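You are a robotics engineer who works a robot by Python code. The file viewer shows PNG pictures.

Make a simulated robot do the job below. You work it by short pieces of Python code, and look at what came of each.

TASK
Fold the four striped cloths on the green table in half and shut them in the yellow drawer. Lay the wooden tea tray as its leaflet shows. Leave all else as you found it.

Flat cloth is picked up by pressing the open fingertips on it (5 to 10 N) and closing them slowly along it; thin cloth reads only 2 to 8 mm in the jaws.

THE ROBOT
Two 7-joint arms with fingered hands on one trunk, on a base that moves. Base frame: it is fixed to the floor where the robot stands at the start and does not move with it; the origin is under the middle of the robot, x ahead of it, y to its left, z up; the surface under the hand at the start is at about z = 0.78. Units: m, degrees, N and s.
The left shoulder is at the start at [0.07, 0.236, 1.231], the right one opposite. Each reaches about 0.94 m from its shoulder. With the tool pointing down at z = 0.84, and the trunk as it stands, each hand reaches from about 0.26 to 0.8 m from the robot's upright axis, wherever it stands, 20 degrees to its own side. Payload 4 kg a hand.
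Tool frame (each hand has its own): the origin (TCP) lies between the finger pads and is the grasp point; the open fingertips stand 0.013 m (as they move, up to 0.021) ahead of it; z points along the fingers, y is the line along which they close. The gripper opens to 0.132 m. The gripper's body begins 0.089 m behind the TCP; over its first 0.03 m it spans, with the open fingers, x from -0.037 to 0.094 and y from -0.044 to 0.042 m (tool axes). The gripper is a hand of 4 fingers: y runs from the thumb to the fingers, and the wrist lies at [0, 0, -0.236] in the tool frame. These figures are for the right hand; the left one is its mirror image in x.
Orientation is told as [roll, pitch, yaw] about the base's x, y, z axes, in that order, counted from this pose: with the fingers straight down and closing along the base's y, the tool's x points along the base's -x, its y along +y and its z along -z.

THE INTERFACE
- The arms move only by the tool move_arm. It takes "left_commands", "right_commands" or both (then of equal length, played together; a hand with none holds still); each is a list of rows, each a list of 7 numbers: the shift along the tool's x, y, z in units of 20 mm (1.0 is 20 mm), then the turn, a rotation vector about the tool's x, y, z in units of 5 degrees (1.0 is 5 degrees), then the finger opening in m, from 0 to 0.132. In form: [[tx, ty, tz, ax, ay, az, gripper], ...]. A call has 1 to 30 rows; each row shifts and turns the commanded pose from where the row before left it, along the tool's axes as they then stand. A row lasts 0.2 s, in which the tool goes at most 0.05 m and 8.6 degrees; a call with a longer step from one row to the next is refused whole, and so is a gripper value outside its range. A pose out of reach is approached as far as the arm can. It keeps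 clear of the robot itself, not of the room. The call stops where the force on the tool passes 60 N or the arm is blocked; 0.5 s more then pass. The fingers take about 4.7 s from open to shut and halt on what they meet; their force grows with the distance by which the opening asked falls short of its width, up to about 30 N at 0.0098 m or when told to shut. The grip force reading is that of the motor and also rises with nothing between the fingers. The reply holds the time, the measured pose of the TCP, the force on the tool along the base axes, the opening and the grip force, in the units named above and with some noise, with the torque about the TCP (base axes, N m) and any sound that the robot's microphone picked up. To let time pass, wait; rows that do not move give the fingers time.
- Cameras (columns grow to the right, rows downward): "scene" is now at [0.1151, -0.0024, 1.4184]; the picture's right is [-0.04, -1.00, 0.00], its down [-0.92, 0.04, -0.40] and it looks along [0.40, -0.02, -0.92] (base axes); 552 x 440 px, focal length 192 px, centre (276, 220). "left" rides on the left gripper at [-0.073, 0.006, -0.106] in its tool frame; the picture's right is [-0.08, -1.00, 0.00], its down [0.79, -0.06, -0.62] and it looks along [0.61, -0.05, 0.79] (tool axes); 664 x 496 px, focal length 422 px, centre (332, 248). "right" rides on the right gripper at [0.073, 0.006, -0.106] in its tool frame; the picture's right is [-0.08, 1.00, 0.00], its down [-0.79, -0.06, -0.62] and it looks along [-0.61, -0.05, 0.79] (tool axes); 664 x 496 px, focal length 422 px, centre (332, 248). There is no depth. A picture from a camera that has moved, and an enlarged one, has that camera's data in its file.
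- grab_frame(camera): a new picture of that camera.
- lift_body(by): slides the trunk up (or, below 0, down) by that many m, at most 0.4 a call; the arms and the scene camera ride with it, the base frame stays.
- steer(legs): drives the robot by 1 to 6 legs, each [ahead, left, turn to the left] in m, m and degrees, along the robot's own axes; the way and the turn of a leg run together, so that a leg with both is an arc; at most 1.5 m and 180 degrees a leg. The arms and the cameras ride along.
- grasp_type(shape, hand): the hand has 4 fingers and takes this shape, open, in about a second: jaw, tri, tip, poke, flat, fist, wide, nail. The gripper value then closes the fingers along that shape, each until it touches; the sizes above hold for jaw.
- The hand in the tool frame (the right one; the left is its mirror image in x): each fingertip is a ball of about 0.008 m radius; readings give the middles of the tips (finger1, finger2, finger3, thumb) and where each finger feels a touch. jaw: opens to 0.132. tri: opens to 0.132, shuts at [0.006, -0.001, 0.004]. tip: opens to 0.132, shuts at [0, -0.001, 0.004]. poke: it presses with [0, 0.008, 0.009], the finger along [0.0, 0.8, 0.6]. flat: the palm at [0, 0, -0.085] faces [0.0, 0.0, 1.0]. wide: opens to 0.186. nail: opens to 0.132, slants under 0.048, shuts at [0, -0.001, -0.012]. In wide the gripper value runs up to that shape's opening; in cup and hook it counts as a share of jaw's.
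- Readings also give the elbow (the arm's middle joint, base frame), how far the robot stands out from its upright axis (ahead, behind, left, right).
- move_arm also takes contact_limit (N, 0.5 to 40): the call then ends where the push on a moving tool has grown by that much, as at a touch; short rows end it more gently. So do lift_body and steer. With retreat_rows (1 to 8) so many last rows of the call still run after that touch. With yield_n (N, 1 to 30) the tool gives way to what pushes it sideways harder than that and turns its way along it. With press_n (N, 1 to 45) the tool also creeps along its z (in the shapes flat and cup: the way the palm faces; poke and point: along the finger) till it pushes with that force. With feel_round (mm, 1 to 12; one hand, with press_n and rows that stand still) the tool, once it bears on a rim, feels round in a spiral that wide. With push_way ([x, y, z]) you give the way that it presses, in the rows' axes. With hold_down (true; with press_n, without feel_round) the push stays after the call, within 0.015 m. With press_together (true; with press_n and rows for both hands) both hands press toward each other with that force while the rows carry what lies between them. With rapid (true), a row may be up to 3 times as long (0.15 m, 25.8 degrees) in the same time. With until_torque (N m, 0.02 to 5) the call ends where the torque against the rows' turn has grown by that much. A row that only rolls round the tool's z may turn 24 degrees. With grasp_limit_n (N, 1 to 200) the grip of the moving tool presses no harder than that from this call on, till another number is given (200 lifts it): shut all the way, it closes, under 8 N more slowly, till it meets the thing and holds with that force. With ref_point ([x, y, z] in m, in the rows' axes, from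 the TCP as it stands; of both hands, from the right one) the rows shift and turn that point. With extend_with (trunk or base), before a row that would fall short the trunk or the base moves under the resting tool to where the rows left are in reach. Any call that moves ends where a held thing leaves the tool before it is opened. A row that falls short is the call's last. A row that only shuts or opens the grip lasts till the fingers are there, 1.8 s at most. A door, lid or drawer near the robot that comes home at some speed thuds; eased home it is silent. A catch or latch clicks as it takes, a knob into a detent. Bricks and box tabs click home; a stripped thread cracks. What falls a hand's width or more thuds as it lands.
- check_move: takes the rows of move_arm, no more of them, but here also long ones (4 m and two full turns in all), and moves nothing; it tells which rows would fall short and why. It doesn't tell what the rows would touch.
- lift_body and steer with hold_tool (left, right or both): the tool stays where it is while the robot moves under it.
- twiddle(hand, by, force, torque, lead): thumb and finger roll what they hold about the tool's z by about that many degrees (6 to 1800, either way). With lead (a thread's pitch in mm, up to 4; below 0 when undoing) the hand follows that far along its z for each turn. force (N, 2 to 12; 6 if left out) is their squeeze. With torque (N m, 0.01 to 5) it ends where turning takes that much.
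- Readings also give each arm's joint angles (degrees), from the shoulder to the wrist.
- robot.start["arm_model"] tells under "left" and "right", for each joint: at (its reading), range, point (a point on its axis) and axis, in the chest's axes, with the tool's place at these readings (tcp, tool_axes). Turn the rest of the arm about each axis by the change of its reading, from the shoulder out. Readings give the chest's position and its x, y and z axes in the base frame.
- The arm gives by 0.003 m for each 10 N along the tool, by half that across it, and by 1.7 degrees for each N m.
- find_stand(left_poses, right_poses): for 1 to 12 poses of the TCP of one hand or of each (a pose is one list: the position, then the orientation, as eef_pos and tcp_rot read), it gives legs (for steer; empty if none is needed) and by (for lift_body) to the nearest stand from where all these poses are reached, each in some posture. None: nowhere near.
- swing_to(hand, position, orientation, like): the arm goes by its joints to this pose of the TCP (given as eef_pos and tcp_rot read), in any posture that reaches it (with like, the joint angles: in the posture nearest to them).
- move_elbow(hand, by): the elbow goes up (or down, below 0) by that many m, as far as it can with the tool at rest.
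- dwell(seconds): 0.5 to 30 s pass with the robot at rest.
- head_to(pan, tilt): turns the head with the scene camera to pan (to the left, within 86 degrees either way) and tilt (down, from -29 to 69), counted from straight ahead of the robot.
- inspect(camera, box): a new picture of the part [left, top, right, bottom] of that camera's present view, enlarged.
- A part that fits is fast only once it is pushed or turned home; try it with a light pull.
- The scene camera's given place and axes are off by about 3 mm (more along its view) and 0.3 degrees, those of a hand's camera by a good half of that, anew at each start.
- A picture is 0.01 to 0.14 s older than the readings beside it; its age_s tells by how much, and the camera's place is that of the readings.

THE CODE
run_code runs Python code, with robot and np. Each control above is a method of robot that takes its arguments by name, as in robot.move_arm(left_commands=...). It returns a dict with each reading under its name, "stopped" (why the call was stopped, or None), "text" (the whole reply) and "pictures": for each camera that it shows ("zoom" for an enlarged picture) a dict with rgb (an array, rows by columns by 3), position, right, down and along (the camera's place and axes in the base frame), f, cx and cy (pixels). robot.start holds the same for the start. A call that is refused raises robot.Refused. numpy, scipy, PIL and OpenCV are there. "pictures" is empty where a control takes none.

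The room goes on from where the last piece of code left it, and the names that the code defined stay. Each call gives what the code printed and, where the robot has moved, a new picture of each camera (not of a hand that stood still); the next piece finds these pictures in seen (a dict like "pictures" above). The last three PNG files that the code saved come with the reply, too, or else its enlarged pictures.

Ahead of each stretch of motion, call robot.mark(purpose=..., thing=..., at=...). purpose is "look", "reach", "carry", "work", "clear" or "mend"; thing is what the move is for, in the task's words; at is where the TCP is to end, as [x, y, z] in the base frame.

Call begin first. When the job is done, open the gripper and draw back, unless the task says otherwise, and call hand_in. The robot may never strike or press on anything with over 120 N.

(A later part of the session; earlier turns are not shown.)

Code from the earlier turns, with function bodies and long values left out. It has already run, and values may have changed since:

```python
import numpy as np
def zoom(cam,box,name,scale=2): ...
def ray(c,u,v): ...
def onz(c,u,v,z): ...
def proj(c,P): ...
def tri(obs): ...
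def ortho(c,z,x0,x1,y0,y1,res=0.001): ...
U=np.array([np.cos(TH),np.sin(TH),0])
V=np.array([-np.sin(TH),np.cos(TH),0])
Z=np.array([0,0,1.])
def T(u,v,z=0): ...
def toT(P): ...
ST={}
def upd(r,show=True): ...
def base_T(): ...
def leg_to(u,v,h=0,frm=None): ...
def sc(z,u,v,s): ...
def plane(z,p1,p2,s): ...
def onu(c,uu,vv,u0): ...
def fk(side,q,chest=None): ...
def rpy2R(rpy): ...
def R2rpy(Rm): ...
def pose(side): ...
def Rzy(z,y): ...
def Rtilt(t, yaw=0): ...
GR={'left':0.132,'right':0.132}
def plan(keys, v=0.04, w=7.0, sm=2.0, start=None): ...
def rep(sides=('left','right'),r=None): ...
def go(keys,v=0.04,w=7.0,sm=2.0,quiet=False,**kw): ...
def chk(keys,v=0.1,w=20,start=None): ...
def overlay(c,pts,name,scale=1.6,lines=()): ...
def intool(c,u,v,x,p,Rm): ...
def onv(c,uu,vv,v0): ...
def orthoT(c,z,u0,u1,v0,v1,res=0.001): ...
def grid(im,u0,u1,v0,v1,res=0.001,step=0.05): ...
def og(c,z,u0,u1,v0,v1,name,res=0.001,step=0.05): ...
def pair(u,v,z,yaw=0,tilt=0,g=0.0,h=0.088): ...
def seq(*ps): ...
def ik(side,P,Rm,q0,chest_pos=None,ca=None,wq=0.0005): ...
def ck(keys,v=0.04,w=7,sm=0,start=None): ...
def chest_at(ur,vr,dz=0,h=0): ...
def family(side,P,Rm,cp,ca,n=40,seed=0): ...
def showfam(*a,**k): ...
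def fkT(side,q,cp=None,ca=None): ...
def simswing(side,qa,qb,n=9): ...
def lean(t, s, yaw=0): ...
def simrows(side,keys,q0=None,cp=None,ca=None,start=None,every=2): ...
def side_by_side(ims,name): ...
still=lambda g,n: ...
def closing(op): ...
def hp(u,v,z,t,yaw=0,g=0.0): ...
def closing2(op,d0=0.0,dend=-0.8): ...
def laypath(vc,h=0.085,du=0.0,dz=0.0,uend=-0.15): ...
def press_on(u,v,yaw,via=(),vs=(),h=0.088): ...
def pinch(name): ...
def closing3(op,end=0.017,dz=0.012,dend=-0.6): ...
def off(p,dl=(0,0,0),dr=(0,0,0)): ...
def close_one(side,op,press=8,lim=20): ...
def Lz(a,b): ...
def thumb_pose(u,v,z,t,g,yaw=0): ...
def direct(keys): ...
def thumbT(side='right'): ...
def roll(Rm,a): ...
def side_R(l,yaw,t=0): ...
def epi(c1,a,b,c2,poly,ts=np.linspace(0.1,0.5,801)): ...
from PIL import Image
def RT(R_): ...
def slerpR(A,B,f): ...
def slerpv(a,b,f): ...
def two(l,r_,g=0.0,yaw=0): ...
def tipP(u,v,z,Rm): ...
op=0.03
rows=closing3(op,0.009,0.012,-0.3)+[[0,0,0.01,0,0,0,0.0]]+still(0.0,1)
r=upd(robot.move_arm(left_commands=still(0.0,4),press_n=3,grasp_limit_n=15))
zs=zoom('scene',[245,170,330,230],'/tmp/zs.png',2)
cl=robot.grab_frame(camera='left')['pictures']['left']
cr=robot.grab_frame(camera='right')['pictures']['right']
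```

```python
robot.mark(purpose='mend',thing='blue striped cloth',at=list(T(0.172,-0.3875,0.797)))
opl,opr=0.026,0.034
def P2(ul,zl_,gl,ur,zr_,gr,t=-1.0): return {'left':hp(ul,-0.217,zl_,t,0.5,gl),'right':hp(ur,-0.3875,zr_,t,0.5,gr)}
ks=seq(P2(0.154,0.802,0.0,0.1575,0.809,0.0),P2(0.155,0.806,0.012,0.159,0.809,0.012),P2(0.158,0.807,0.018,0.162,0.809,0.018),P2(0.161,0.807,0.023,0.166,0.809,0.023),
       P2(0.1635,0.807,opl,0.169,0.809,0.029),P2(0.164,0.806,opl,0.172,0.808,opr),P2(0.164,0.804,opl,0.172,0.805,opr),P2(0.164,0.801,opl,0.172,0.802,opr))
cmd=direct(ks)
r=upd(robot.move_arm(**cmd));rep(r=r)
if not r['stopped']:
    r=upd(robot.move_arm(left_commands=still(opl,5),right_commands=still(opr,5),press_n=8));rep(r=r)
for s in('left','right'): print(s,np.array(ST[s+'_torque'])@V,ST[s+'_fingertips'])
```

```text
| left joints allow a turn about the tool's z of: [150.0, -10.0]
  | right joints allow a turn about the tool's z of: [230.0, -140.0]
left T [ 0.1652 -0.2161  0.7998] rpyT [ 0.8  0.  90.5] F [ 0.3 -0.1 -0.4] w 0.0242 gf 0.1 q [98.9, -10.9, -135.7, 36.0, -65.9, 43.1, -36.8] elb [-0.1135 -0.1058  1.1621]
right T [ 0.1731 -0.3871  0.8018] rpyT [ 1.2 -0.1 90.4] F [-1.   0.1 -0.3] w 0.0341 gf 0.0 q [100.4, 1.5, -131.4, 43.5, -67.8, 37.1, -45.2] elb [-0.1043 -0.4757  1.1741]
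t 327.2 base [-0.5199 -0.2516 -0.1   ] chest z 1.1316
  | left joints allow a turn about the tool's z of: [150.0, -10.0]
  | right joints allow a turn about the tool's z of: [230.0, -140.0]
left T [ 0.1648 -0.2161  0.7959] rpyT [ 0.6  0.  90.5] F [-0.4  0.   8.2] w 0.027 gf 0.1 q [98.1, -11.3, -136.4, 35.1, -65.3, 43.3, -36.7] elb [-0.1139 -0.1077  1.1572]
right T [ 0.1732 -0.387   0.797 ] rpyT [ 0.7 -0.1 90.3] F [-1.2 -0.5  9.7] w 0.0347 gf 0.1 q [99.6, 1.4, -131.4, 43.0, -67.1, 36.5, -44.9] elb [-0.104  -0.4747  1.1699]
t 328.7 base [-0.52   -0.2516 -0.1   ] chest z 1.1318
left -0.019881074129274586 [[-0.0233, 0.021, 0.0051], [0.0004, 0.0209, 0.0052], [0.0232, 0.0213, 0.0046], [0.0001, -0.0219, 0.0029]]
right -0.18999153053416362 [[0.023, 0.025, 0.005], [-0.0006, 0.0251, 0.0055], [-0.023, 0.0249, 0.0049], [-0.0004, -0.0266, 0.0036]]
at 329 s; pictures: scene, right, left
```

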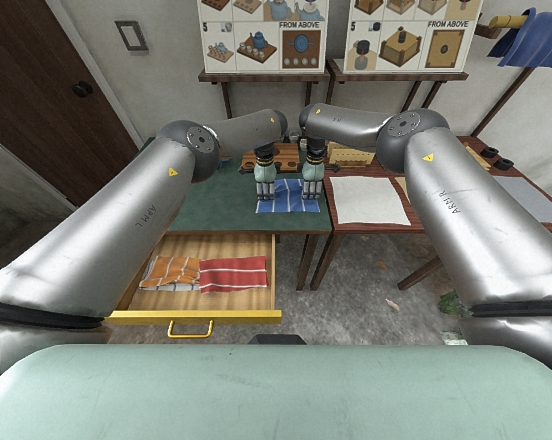

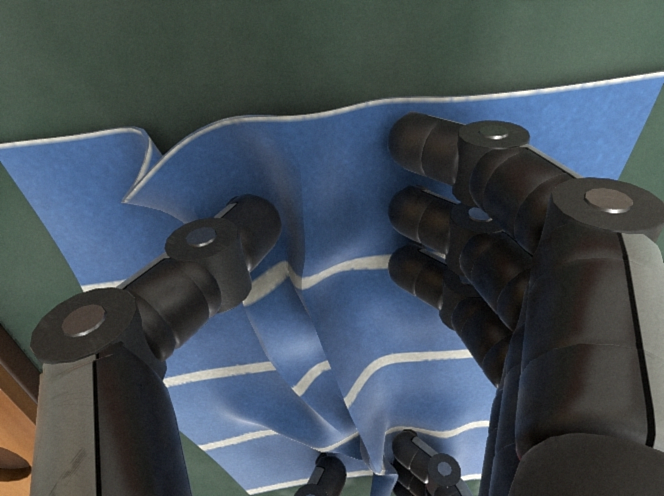

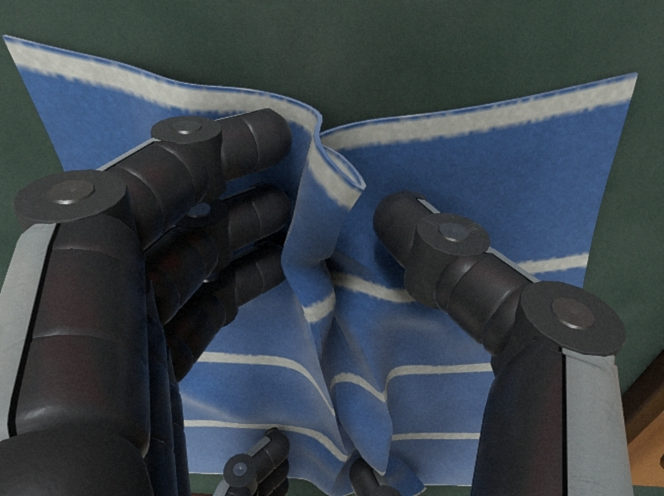

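```python
zs=zoom('scene',[245,170,330,235],'/tmp/zs.png',2)
og(zs,0.783,-0.02,0.32,-0.46,-0.13,'/tmp/o1.png',res=0.0004,step=0.02)
cl=seen['left'];cr=seen['right']
print('L near',toT(onz(cl,2,35,0.784)),toT(onz(cl,63,168,0.784)),'R near',toT(onz(cr,663,73,0.784)),toT(onz(cr,620,175,0.784)))
```

```text
L near [ 0.0747 -0.1739  0.784 ] [ 0.0788 -0.2116  0.784 ] R near [ 0.0797 -0.4203  0.784 ] [ 0.0806 -0.3889  0.784 ]
at 329 s; pictures: zs.png, o1.png
```

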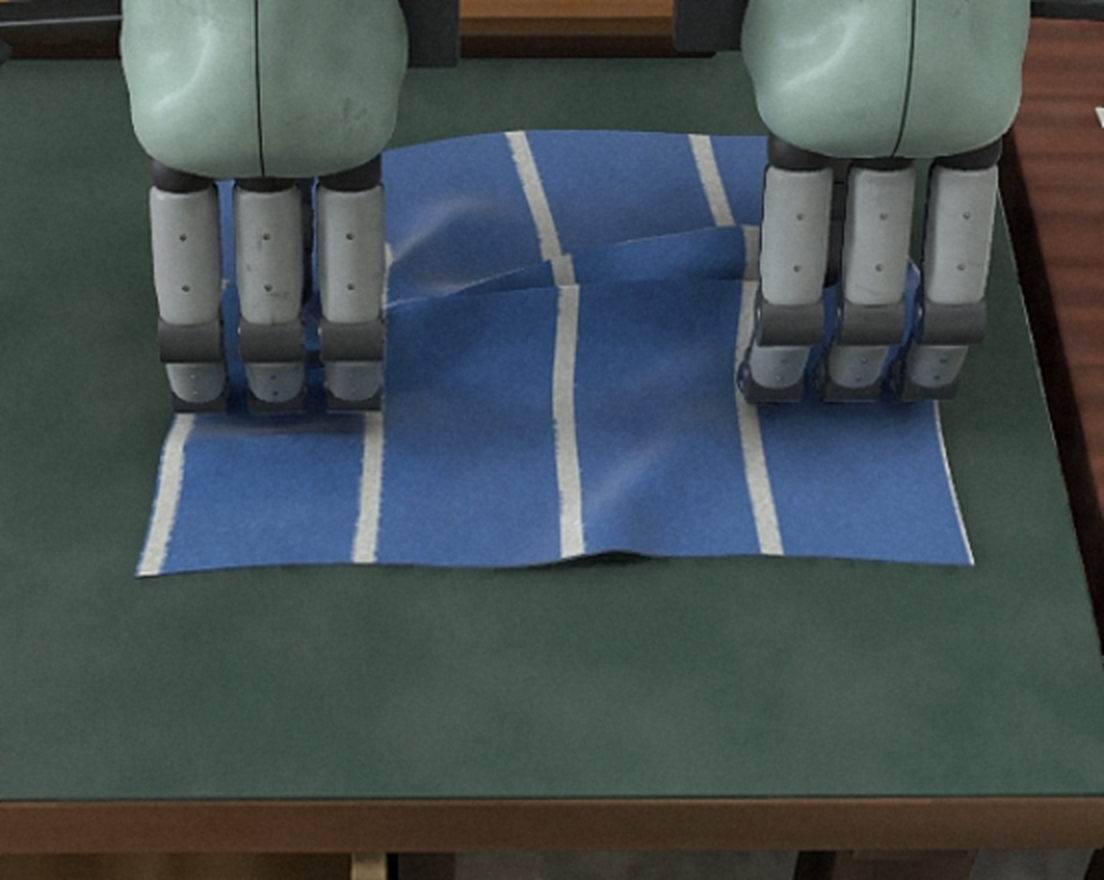

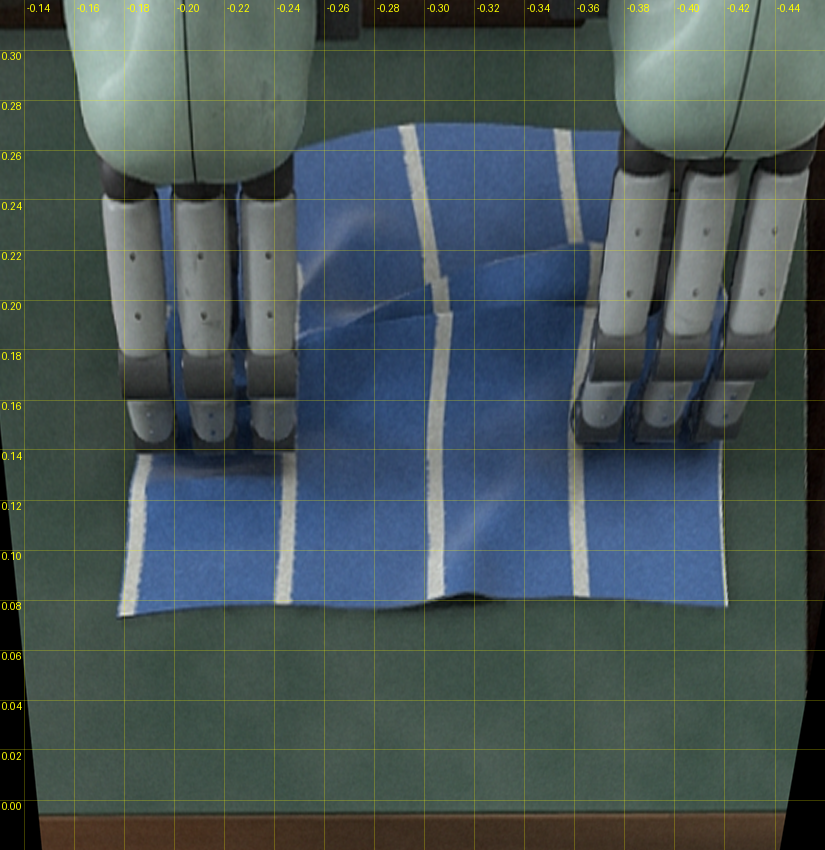

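```python
robot.mark(purpose='mend',thing='blue striped cloth',at=list(T(0.063,-0.387,0.797)))
fr_=np.array([0.3,0.7,1,1,1,1,1,1,1,1,0.7,0.3]);fr_/=fr_.sum()
cmd={}
for s,g,du in(('left',opl,-0.109),('right',opr,-0.111)):
    Rm=pose(s)[1];dv=Rm.T@(du*U)/0.02
    cmd[s+'_commands']=[[*map(float,dv*f),0.3/5/len(fr_),0,0,g] for f in fr_]
r=upd(robot.move_arm(**cmd,press_n=5));rep(r=r)
zs=zoom('scene',[245,180,330,250],'/tmp/zs.png',2)
```

```text
| left joints allow a turn about the tool's z of: [170.0, -190.0]
  | right joints allow a turn about the tool's z of: [200.0, -160.0]
left T [ 0.0547 -0.2159  0.7969] rpyT [ 0.5  0.  90.5] F [ 0.6 -0.8  2.2] w 0.0245 gf 0.1 q [103.6, 8.6, -116.3, 80.2, -68.3, 17.6, -17.7] elb [-0.1087  0.0056  1.1999]
right T [ 0.0625 -0.3872  0.7977] rpyT [ 0.3 -0.1 90.4] F [3.2 0.2 5.1] w 0.0285 gf 0.6 q [104.8, 21.1, -117.8, 86.1, -68.5, 15.3, -26.0] elb [-0.1238 -0.5889  1.203 ]
t 331.6 base [-0.52   -0.2516 -0.1   ] chest z 1.1316
at 332 s; pictures: scene, right, left, zs.png
```

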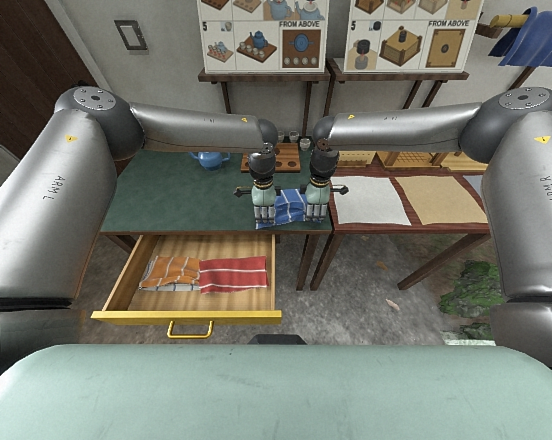

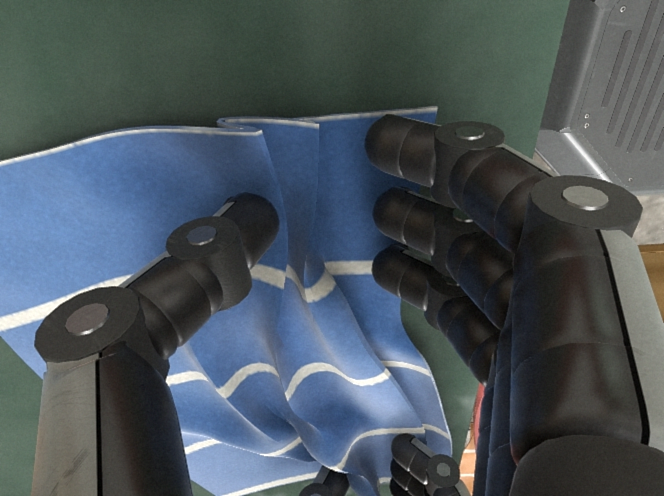

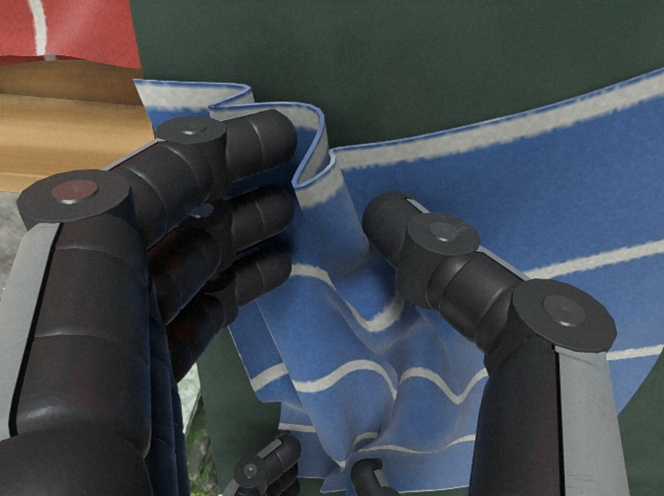

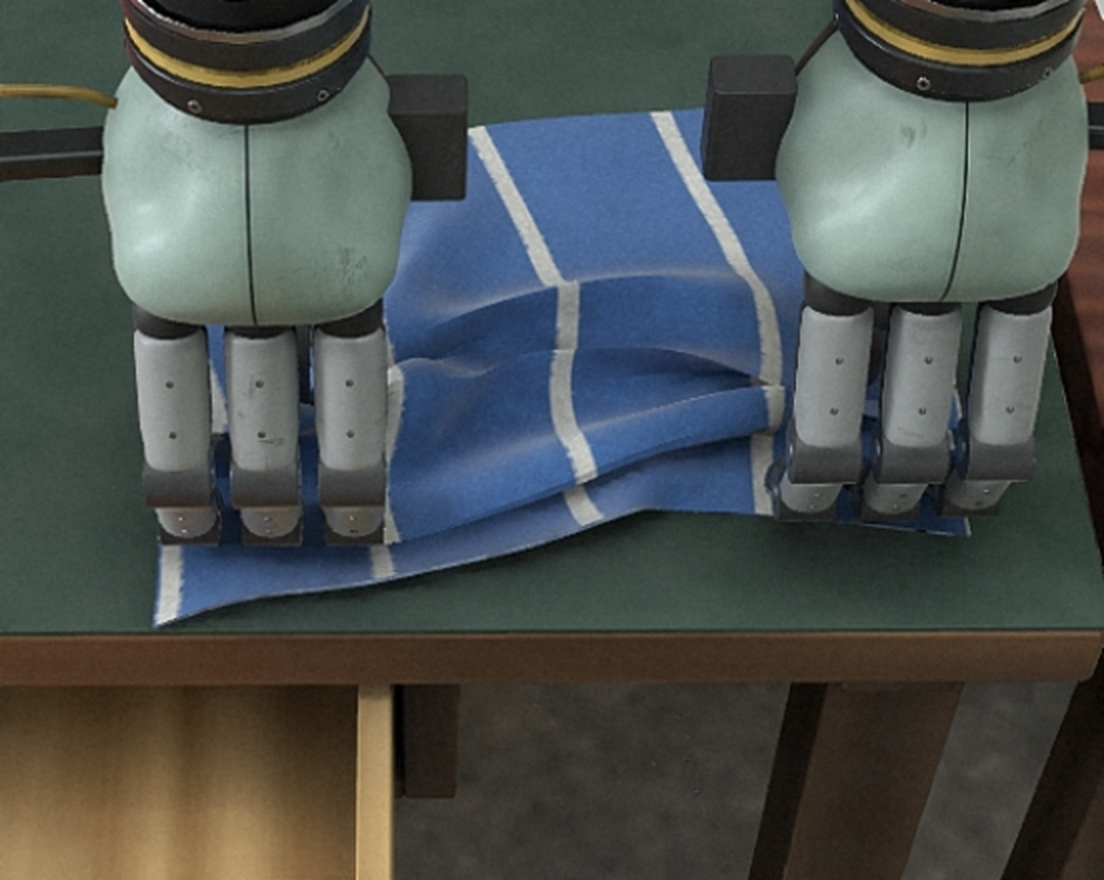

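```python
GR['left']=opl;GR['right']=opr
pl,Rl=pose('left');pr,Rr=pose('right')
k={'left':[(pl+0.03*Z,Rl,0.03),thumb_pose(0.03,-0.205,0.835,22,0.05)],
   'right':[(pr+0.03*Z,Rr,0.04),thumb_pose(0.058,-0.395,0.835,22,0.066)]}
ck(k)
robot.mark(purpose='mend',thing='blue striped cloth',at=list(k['right'][-1][0]))
r=go(k,v=[0.015,0.015],w=5,sm=2)
zs=zoom('scene',[245,180,330,250],'/tmp/zs.png',2)
```

```text
4 ['every row is in reach']
  | left joints allow a turn about the tool's z of: [190.0, -170.0]
  | right joints allow a turn about the tool's z of: [180.0, -170.0]
left T [-0.0032 -0.2052  0.8239] rpyT [-22.    0.1  90.2] F [ 0.6  0.1 -0.6] w 0.0496 gf 0.0 q [108.8, 16.6, -113.7, 115.8, -68.9, -13.4, 7.6] elb [-0.1225  0.0532  1.2299]
right T [ 0.0159 -0.3945  0.8198] rpyT [-21.7   0.1  90.2] F [-0.6  0.5 -0.2] w 0.0651 gf 0.1 q [108.8, 32.2, -116.4, 118.9, -66.2, -15.5, -6.3] elb [-0.154  -0.6508  1.219 ]
t 334.8 base [-0.5199 -0.2516 -0.1   ] chest z 1.1318
at 335 s; pictures: scene, right, left, zs.png
```

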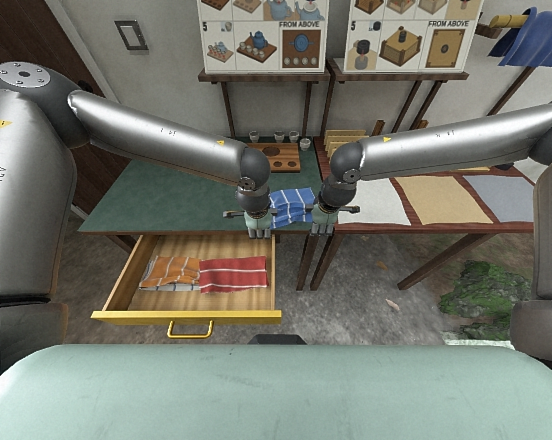

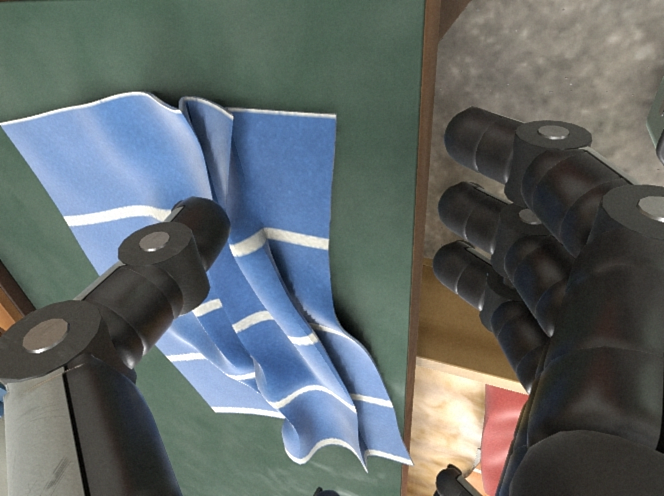

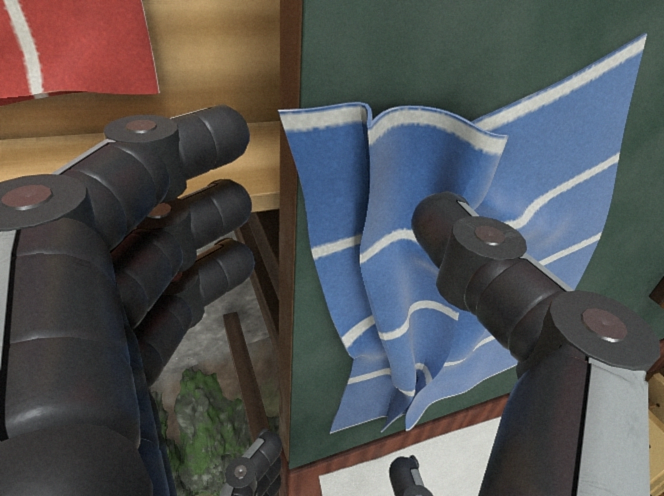

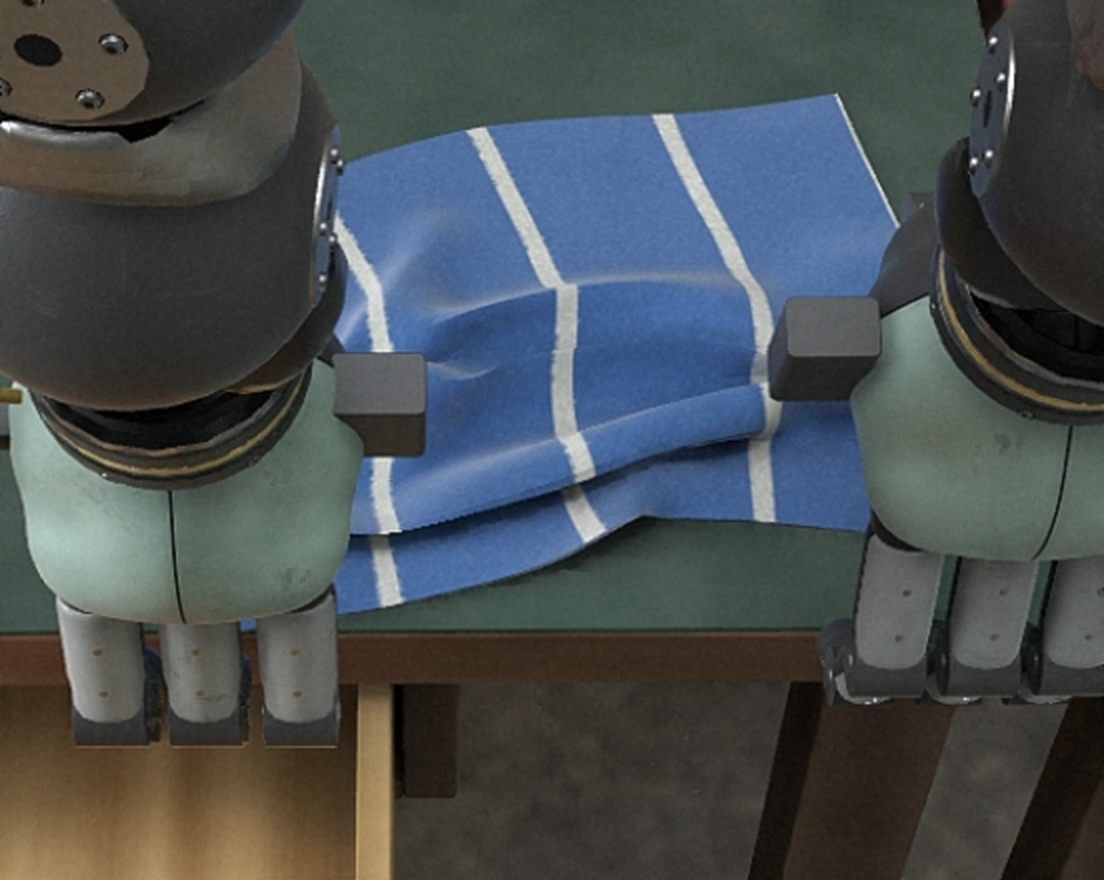

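```python
cl=seen['left'];cr=seen['right']
print('L corner',toT(onz(cl,279,110,0.784)),'edge',toT(onz(cl,299,180,0.784)),toT(onz(cl,314,260,0.784)),'pleat foot',toT(onz(cl,366,106,0.784)),toT(onz(cl,360,240,0.784)),'pleat top',toT(onz(cl,369,128,0.795)),toT(onz(cl,361,255,0.795)))
print('L table edge',toT(onz(cl,303,5,0.781)),toT(onz(cl,299,180,0.781)),toT(onz(cl,289,465,0.781)))
print('R corner',toT(onz(cr,335,115,0.784)),'edge',toT(onz(cr,329,245,0.784)),'pleat',toT(onz(cr,232,112,0.79)),toT(onz(cr,230,200,0.79)),toT(onz(cr,265,232,0.79)))
print('R table edge',toT(onz(cr,425,5,0.781)),toT(onz(cr,410,330,0.781)))
og(cl,0.784,-0.05,0.12,-0.30,-0.14,'/tmp/o1.png',res=0.00025,step=0.01)
og(cr,0.784,-0.05,0.12,-0.46,-0.30,'/tmp/o2.png',res=0.00025,step=0.01)
```

```text
L corner [-0.0087 -0.1844  0.784 ] edge [-0.0006 -0.2124  0.784 ] [ 0.0081 -0.2549  0.784 ] pleat foot [ 0.0244 -0.1849  0.784 ] [ 0.0305 -0.248   0.784 ] pleat top [ 0.0208 -0.1885  0.795 ] [ 0.0258 -0.2473  0.795 ]
L table edge [-0.0003 -0.1533  0.781 ] [ 0.0005 -0.2142  0.781 ] [ 0.0011 -0.4562  0.781 ]
R corner [ 0.0277 -0.4138  0.784 ] edge [ 0.0349 -0.355   0.784 ] pleat [ 0.066  -0.4145  0.79  ] [ 0.0772 -0.375   0.79  ] [ 0.0627 -0.3607  0.79  ]
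R table edge [-0.001  -0.4465  0.781 ] [-0.0023 -0.3089  0.781 ]
at 335 s; pictures: o1.png, o2.png
```

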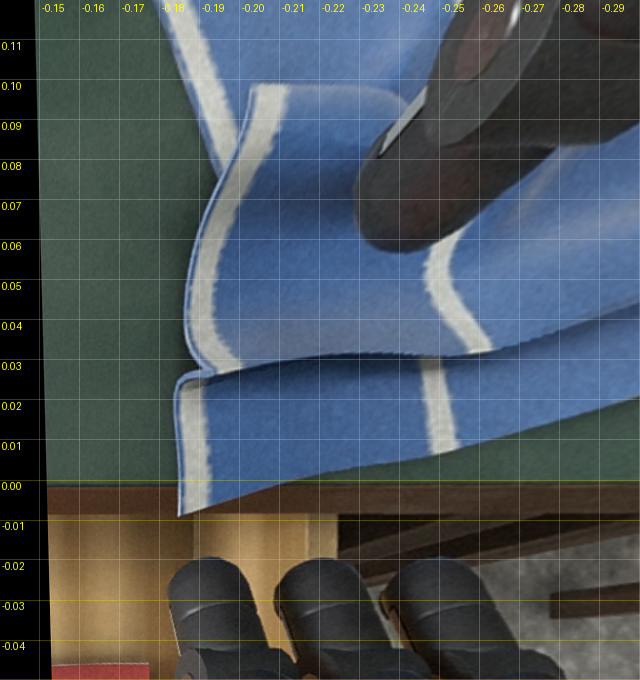

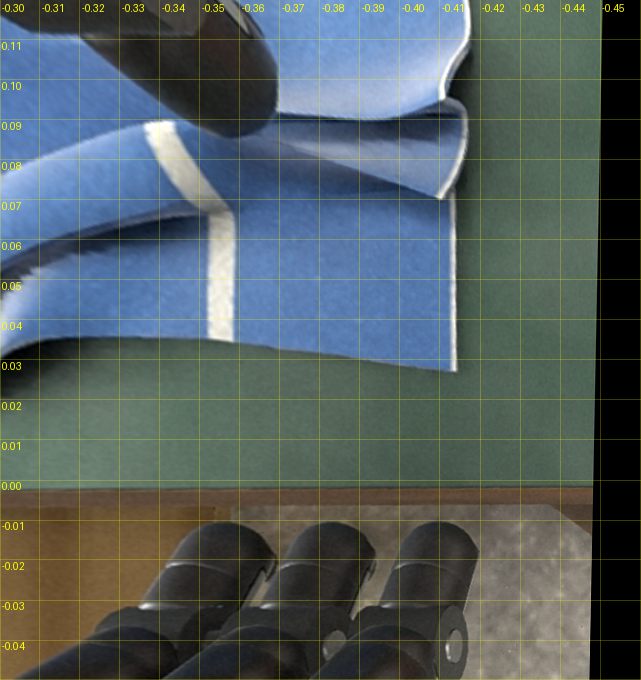

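```python
TT=40;gl,gr=0.033,0.072
k={'left':[thumb_pose(0.012,-0.207,0.812,36,gl),thumb_pose(0.013,-0.207,0.799,TT,gl),thumb_pose(0.023,-0.207,0.7955,TT,gl)],
   'right':[thumb_pose(0.054,-0.392,0.815,36,gr),thumb_pose(0.055,-0.392,0.803,TT,gr),thumb_pose(0.056,-0.392,0.796,TT,gr)]}
ck(k)
robot.mark(purpose='mend',thing='blue striped cloth',at=list(k['right'][-1][0]))
r=go(k,v=[0.012,0.008,0.005],w=4,sm=1)
dn=[float(x) for x in Rtilt(TT).T@(-Z)]
if not r['stopped']:
    r=upd(robot.move_arm(left_commands=still(gl,4),right_commands=still(gr,4),press_n=4,push_way=dn));rep(r=r)
print(thumbT('left'),thumbT('right'))
```

```text
3 ['every row is in reach']
  | left joints allow a turn about the tool's z of: [210.0, -150.0]
  | right joints allow a turn about the tool's z of: [180.0, -180.0]
left T [ 0.0002 -0.2067  0.7812] rpyT [-39.9   0.   90. ] F [ 0.2  0.9 -0.7] w 0.0335 gf 0.0 q [103.5, 7.7, -123.2, 120.4, -71.3, -41.0, 23.8] elb [-0.1076  0.0022  1.1971]
right T [ 0.0183 -0.3927  0.7694] rpyT [-39.8   0.1  90. ] F [-0.5  0.5 -0.2] w 0.0707 gf 0.0 q [100.4, 28.9, -124.5, 124.1, -60.8, -48.2, 0.4] elb [-0.1355 -0.6342  1.1722]
t 336.9 base [-0.5199 -0.2516 -0.1   ] chest z 1.132
  | left joints allow a turn about the tool's z of: [200.0, -150.0]
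  | right joints allow a turn about the tool's z of: [190.0, -180.0]
left T [-0.0002 -0.2072  0.7789] rpyT [-40.2   0.1  89.9] F [-0.4  0.5  2.4] w 0.0341 gf 0.1 q [103.0, 7.6, -123.5, 120.1, -71.1, -41.7, 23.7] elb [-0.1068  0.0018  1.194 ]
right T [ 0.0176 -0.3922  0.7655] rpyT [-40.2   0.1  90. ] F [-2.2  0.3  3.1] w 0.0716 gf 0.0 q [99.7, 28.7, -124.7, 123.8, -60.3, -49.1, 0.2] elb [-0.1351 -0.6334  1.1681]
t 338.0 base [-0.52   -0.2516 -0.1   ] chest z 1.1322
[ 0.0229 -0.2066  0.7946] [ 0.0554 -0.3919  0.7924]
at 338 s; pictures: scene, right, left
```

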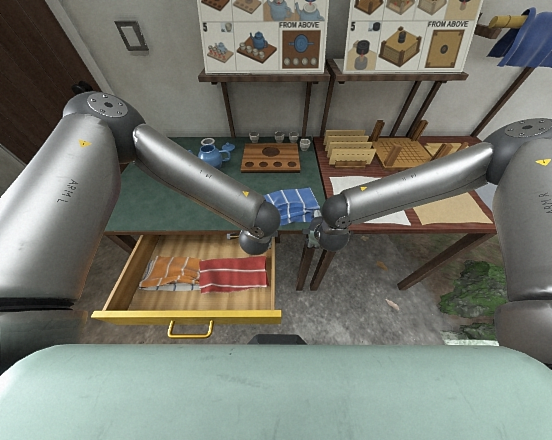

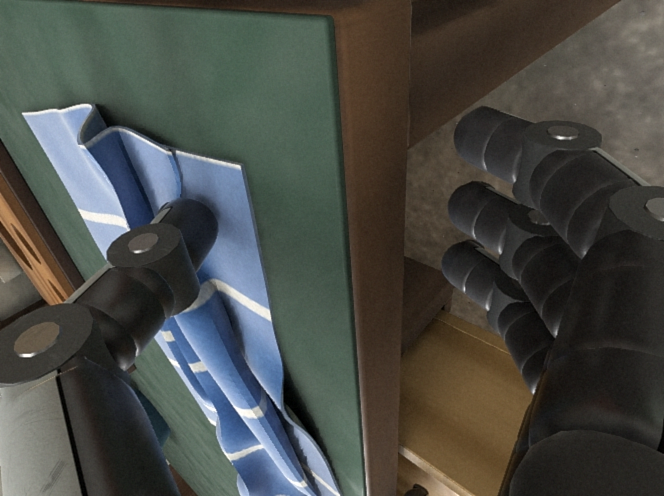

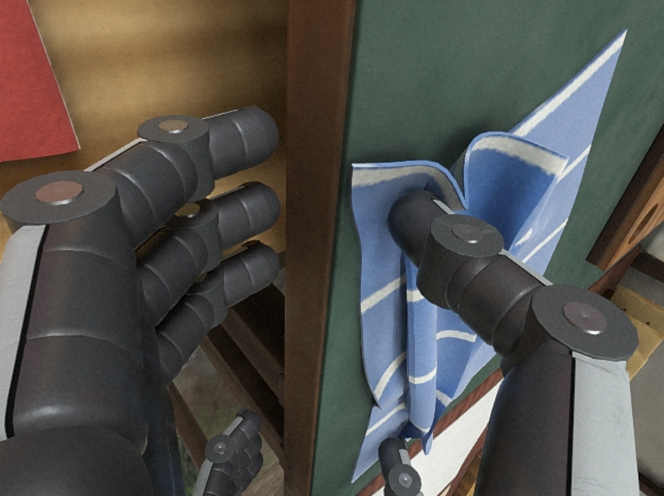

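```python
def thumb_rows(side,du,dv_,dz,g0,g1,fr_,t=TT):
    Rm=Rtilt(t);rows=[];g=g0
    for f in fr_:
        dg=(g1-g0)*f;g+=dg
        d=Rm.T@((du*U+dv_*V+dz*Z)*f)+np.array([0,dg/2,0])
        rows.append([*map(float,d/0.02),0,0,0,float(g)])
    return rows
fr_=np.array([0.5,1,1,1,1,1,1,1,0.5]);fr_/=fr_.sum()
robot.mark(purpose='mend',thing='blue striped cloth',at=list(thumb_pose(0.003,-0.388,0.792,TT,0.036)[0]))
r=upd(robot.move_arm(left_commands=thumb_rows('left',-0.021,-0.001,0,gl,gl,fr_),right_commands=thumb_rows('right',-0.053,0.004,0,gr,0.036,fr_),press_n=4,push_way=dn));rep(r=r)
print(thumbT('left'),thumbT('right'))
```

```text
| right_touch: [-, -, -, [-0.0002, -0.0238, 0.0097]]
  | left joints allow a turn about the tool's z of: [210.0, -140.0]
  | right joints allow a turn about the tool's z of: [160.0, -190.0]
left T [-0.0183 -0.2081  0.778 ] rpyT [-40.3   0.2  89.9] F [4.1 0.  3.6] w 0.0335 gf 0.0 q [102.7, 5.6, -123.4, 122.7, -74.8, -42.4, 29.8] elb [-0.1063 -0.0109  1.192 ]
right T [-0.0203 -0.3887  0.7753] rpyT [-39.9   0.1  90. ] F [-0.4  0.4 -0.2] w 0.0372 gf 0.1 q [100.3, 25.5, -123.9, 130.5, -70.6, -50.4, 14.4] elb [-0.1281 -0.616   1.173 ]
t 340.3 base [-0.5199 -0.2516 -0.1   ] chest z 1.1321
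[ 0.0055 -0.2085  0.7922] [ 0.0035 -0.3892  0.7931]
at 340 s; pictures: scene, right, left
```

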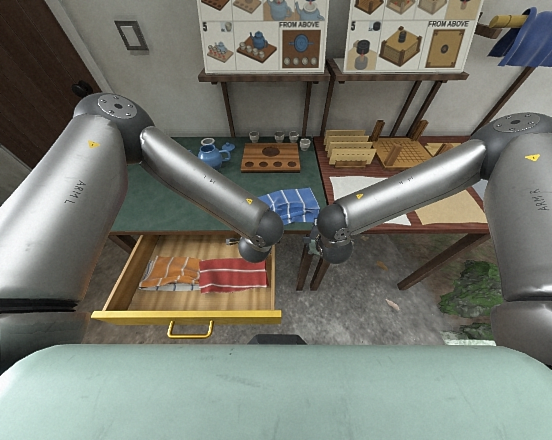

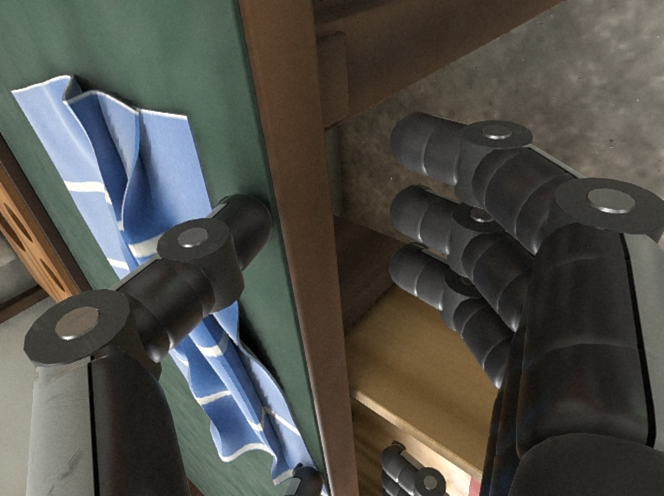

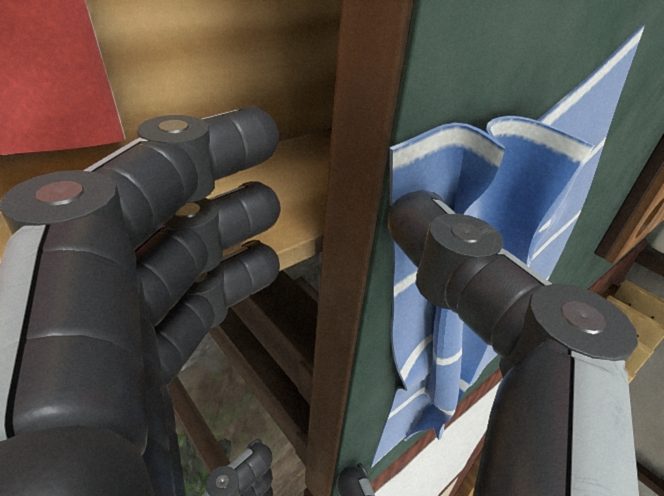

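```python
GR['left']=gl;GR['right']=0.036
k={'left':[hp(-0.02,-0.208,0.81,32,0,0.036),hp(0.0,-0.209,0.835,14,0,0.036),hp(0.035,-0.21,0.835,0,0,0.036)],
   'right':[hp(-0.02,-0.389,0.81,32,0,0.036),hp(0.015,-0.389,0.835,14,0,0.036),hp(0.072,-0.389,0.835,0,0,0.036)]}
ck(k)
robot.mark(purpose='mend',thing='blue striped cloth',at=list(k['right'][-1][0]))
r=go(k,v=0.02,w=6,sm=2)
zs=zoom('scene',[245,180,330,250],'/tmp/zs.png',2)
```

```text
6 ['every row is in reach']
  | left joints allow a turn about the tool's z of: [170.0, -190.0]
  | right joints allow a turn about the tool's z of: [200.0, -160.0]
left T [ 0.0336 -0.2103  0.8327] rpyT [ 0.4 -0.3 89.7] F [-0.2 -0.2 -1. ] w 0.0369 gf 0.1 q [106.5, 12.0, -112.0, 87.1, -72.7, 17.1, -15.7] elb [-0.1147  0.0249  1.2191]
right T [ 0.0712 -0.3883  0.8352] rpyT [ 0.1  0.  90. ] F [-1.   0.1 -0.3] w 0.036 gf 0.1 q [107.0, 21.3, -114.6, 84.4, -73.3, 17.3, -27.9] elb [-0.1274 -0.5889  1.2171]
t 342.7 base [-0.5199 -0.2516 -0.1   ] chest z 1.1314
at 343 s; pictures: scene, right, left, zs.png
```

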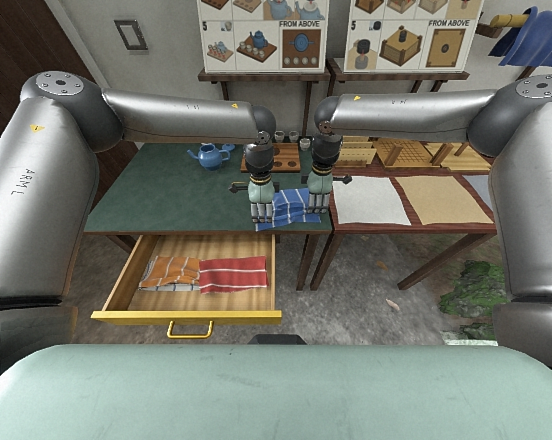

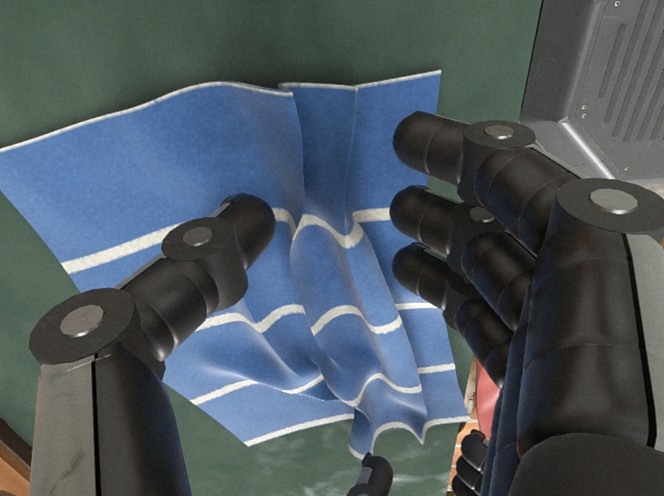

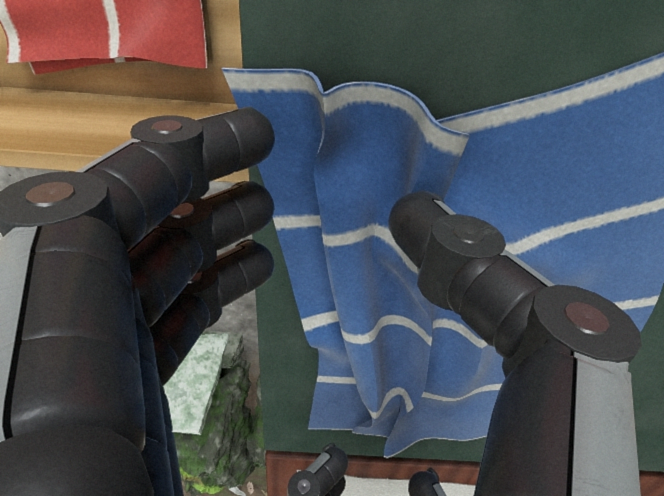

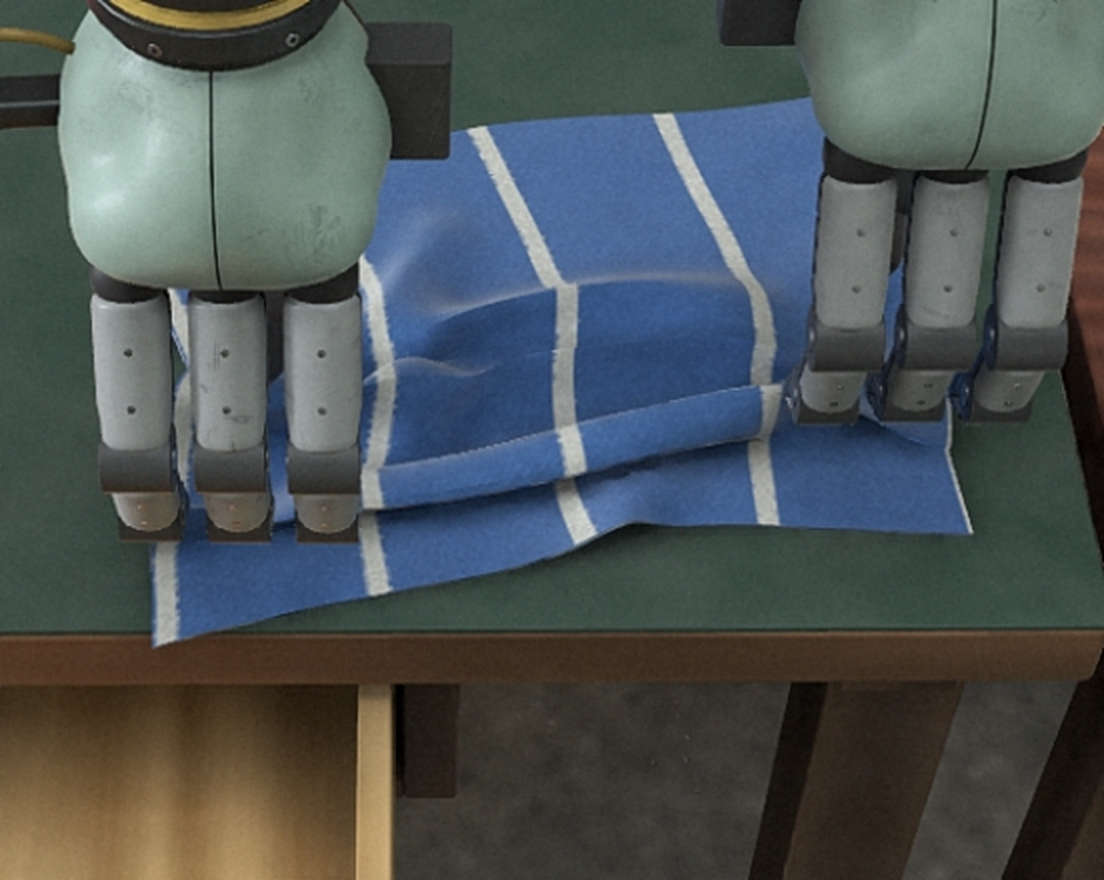

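```python
cl=seen['left'];cr=seen['right']
zl=zoom('left',[200,40,520,280],'/tmp/zl.png',1.6)
zr=zoom('right',[190,40,510,280],'/tmp/zr.png',1.6)
zl2=zoom('left',[290,360,450,480],'/tmp/zl2.png',1.2)
zr2=zoom('right',[320,360,480,480],'/tmp/zr2.png',1.2)
side_by_side([Image.open('/tmp/zl2.png'),Image.open('/tmp/zr2.png')],'/tmp/z2.png')
import os
Image.open('/tmp/zl.png').save('/tmp/a.png');Image.open('/tmp/zr.png').save('/tmp/b.png');Image.open('/tmp/z2.png').save('/tmp/c.png')
for n,a,b in [('L1',(324,95),(422,443)),('L2',(468,135),(358,460)),('Lcorner',(223,69),(467,421)),('R1',(352,432),(357,87)),('R2',(385,457),(293,93)),('Rcorner',(308,430),(441,71))]:
    X,e=tri([(cl,*a),(cr,*b)]);print(n,toT(X),np.round(e,4))
```

```text
L1 [ 0.0275 -0.1821  0.8006] [0.0005 0.0005]
L2 [ 0.0719 -0.187   0.8131] [0.0019 0.0019]
Lcorner [-0.0071 -0.1805  0.7858] [0.0005 0.0005]
R1 [ 0.0608 -0.4135  0.7879] [0.0004 0.0004]
R2 [ 0.0826 -0.4175  0.802 ] [0.0008 0.0008]
Rcorner [ 0.0308 -0.4163  0.7864] [0.0002 0.0002]
at 343 s; pictures: a.png, b.png, c.png
```

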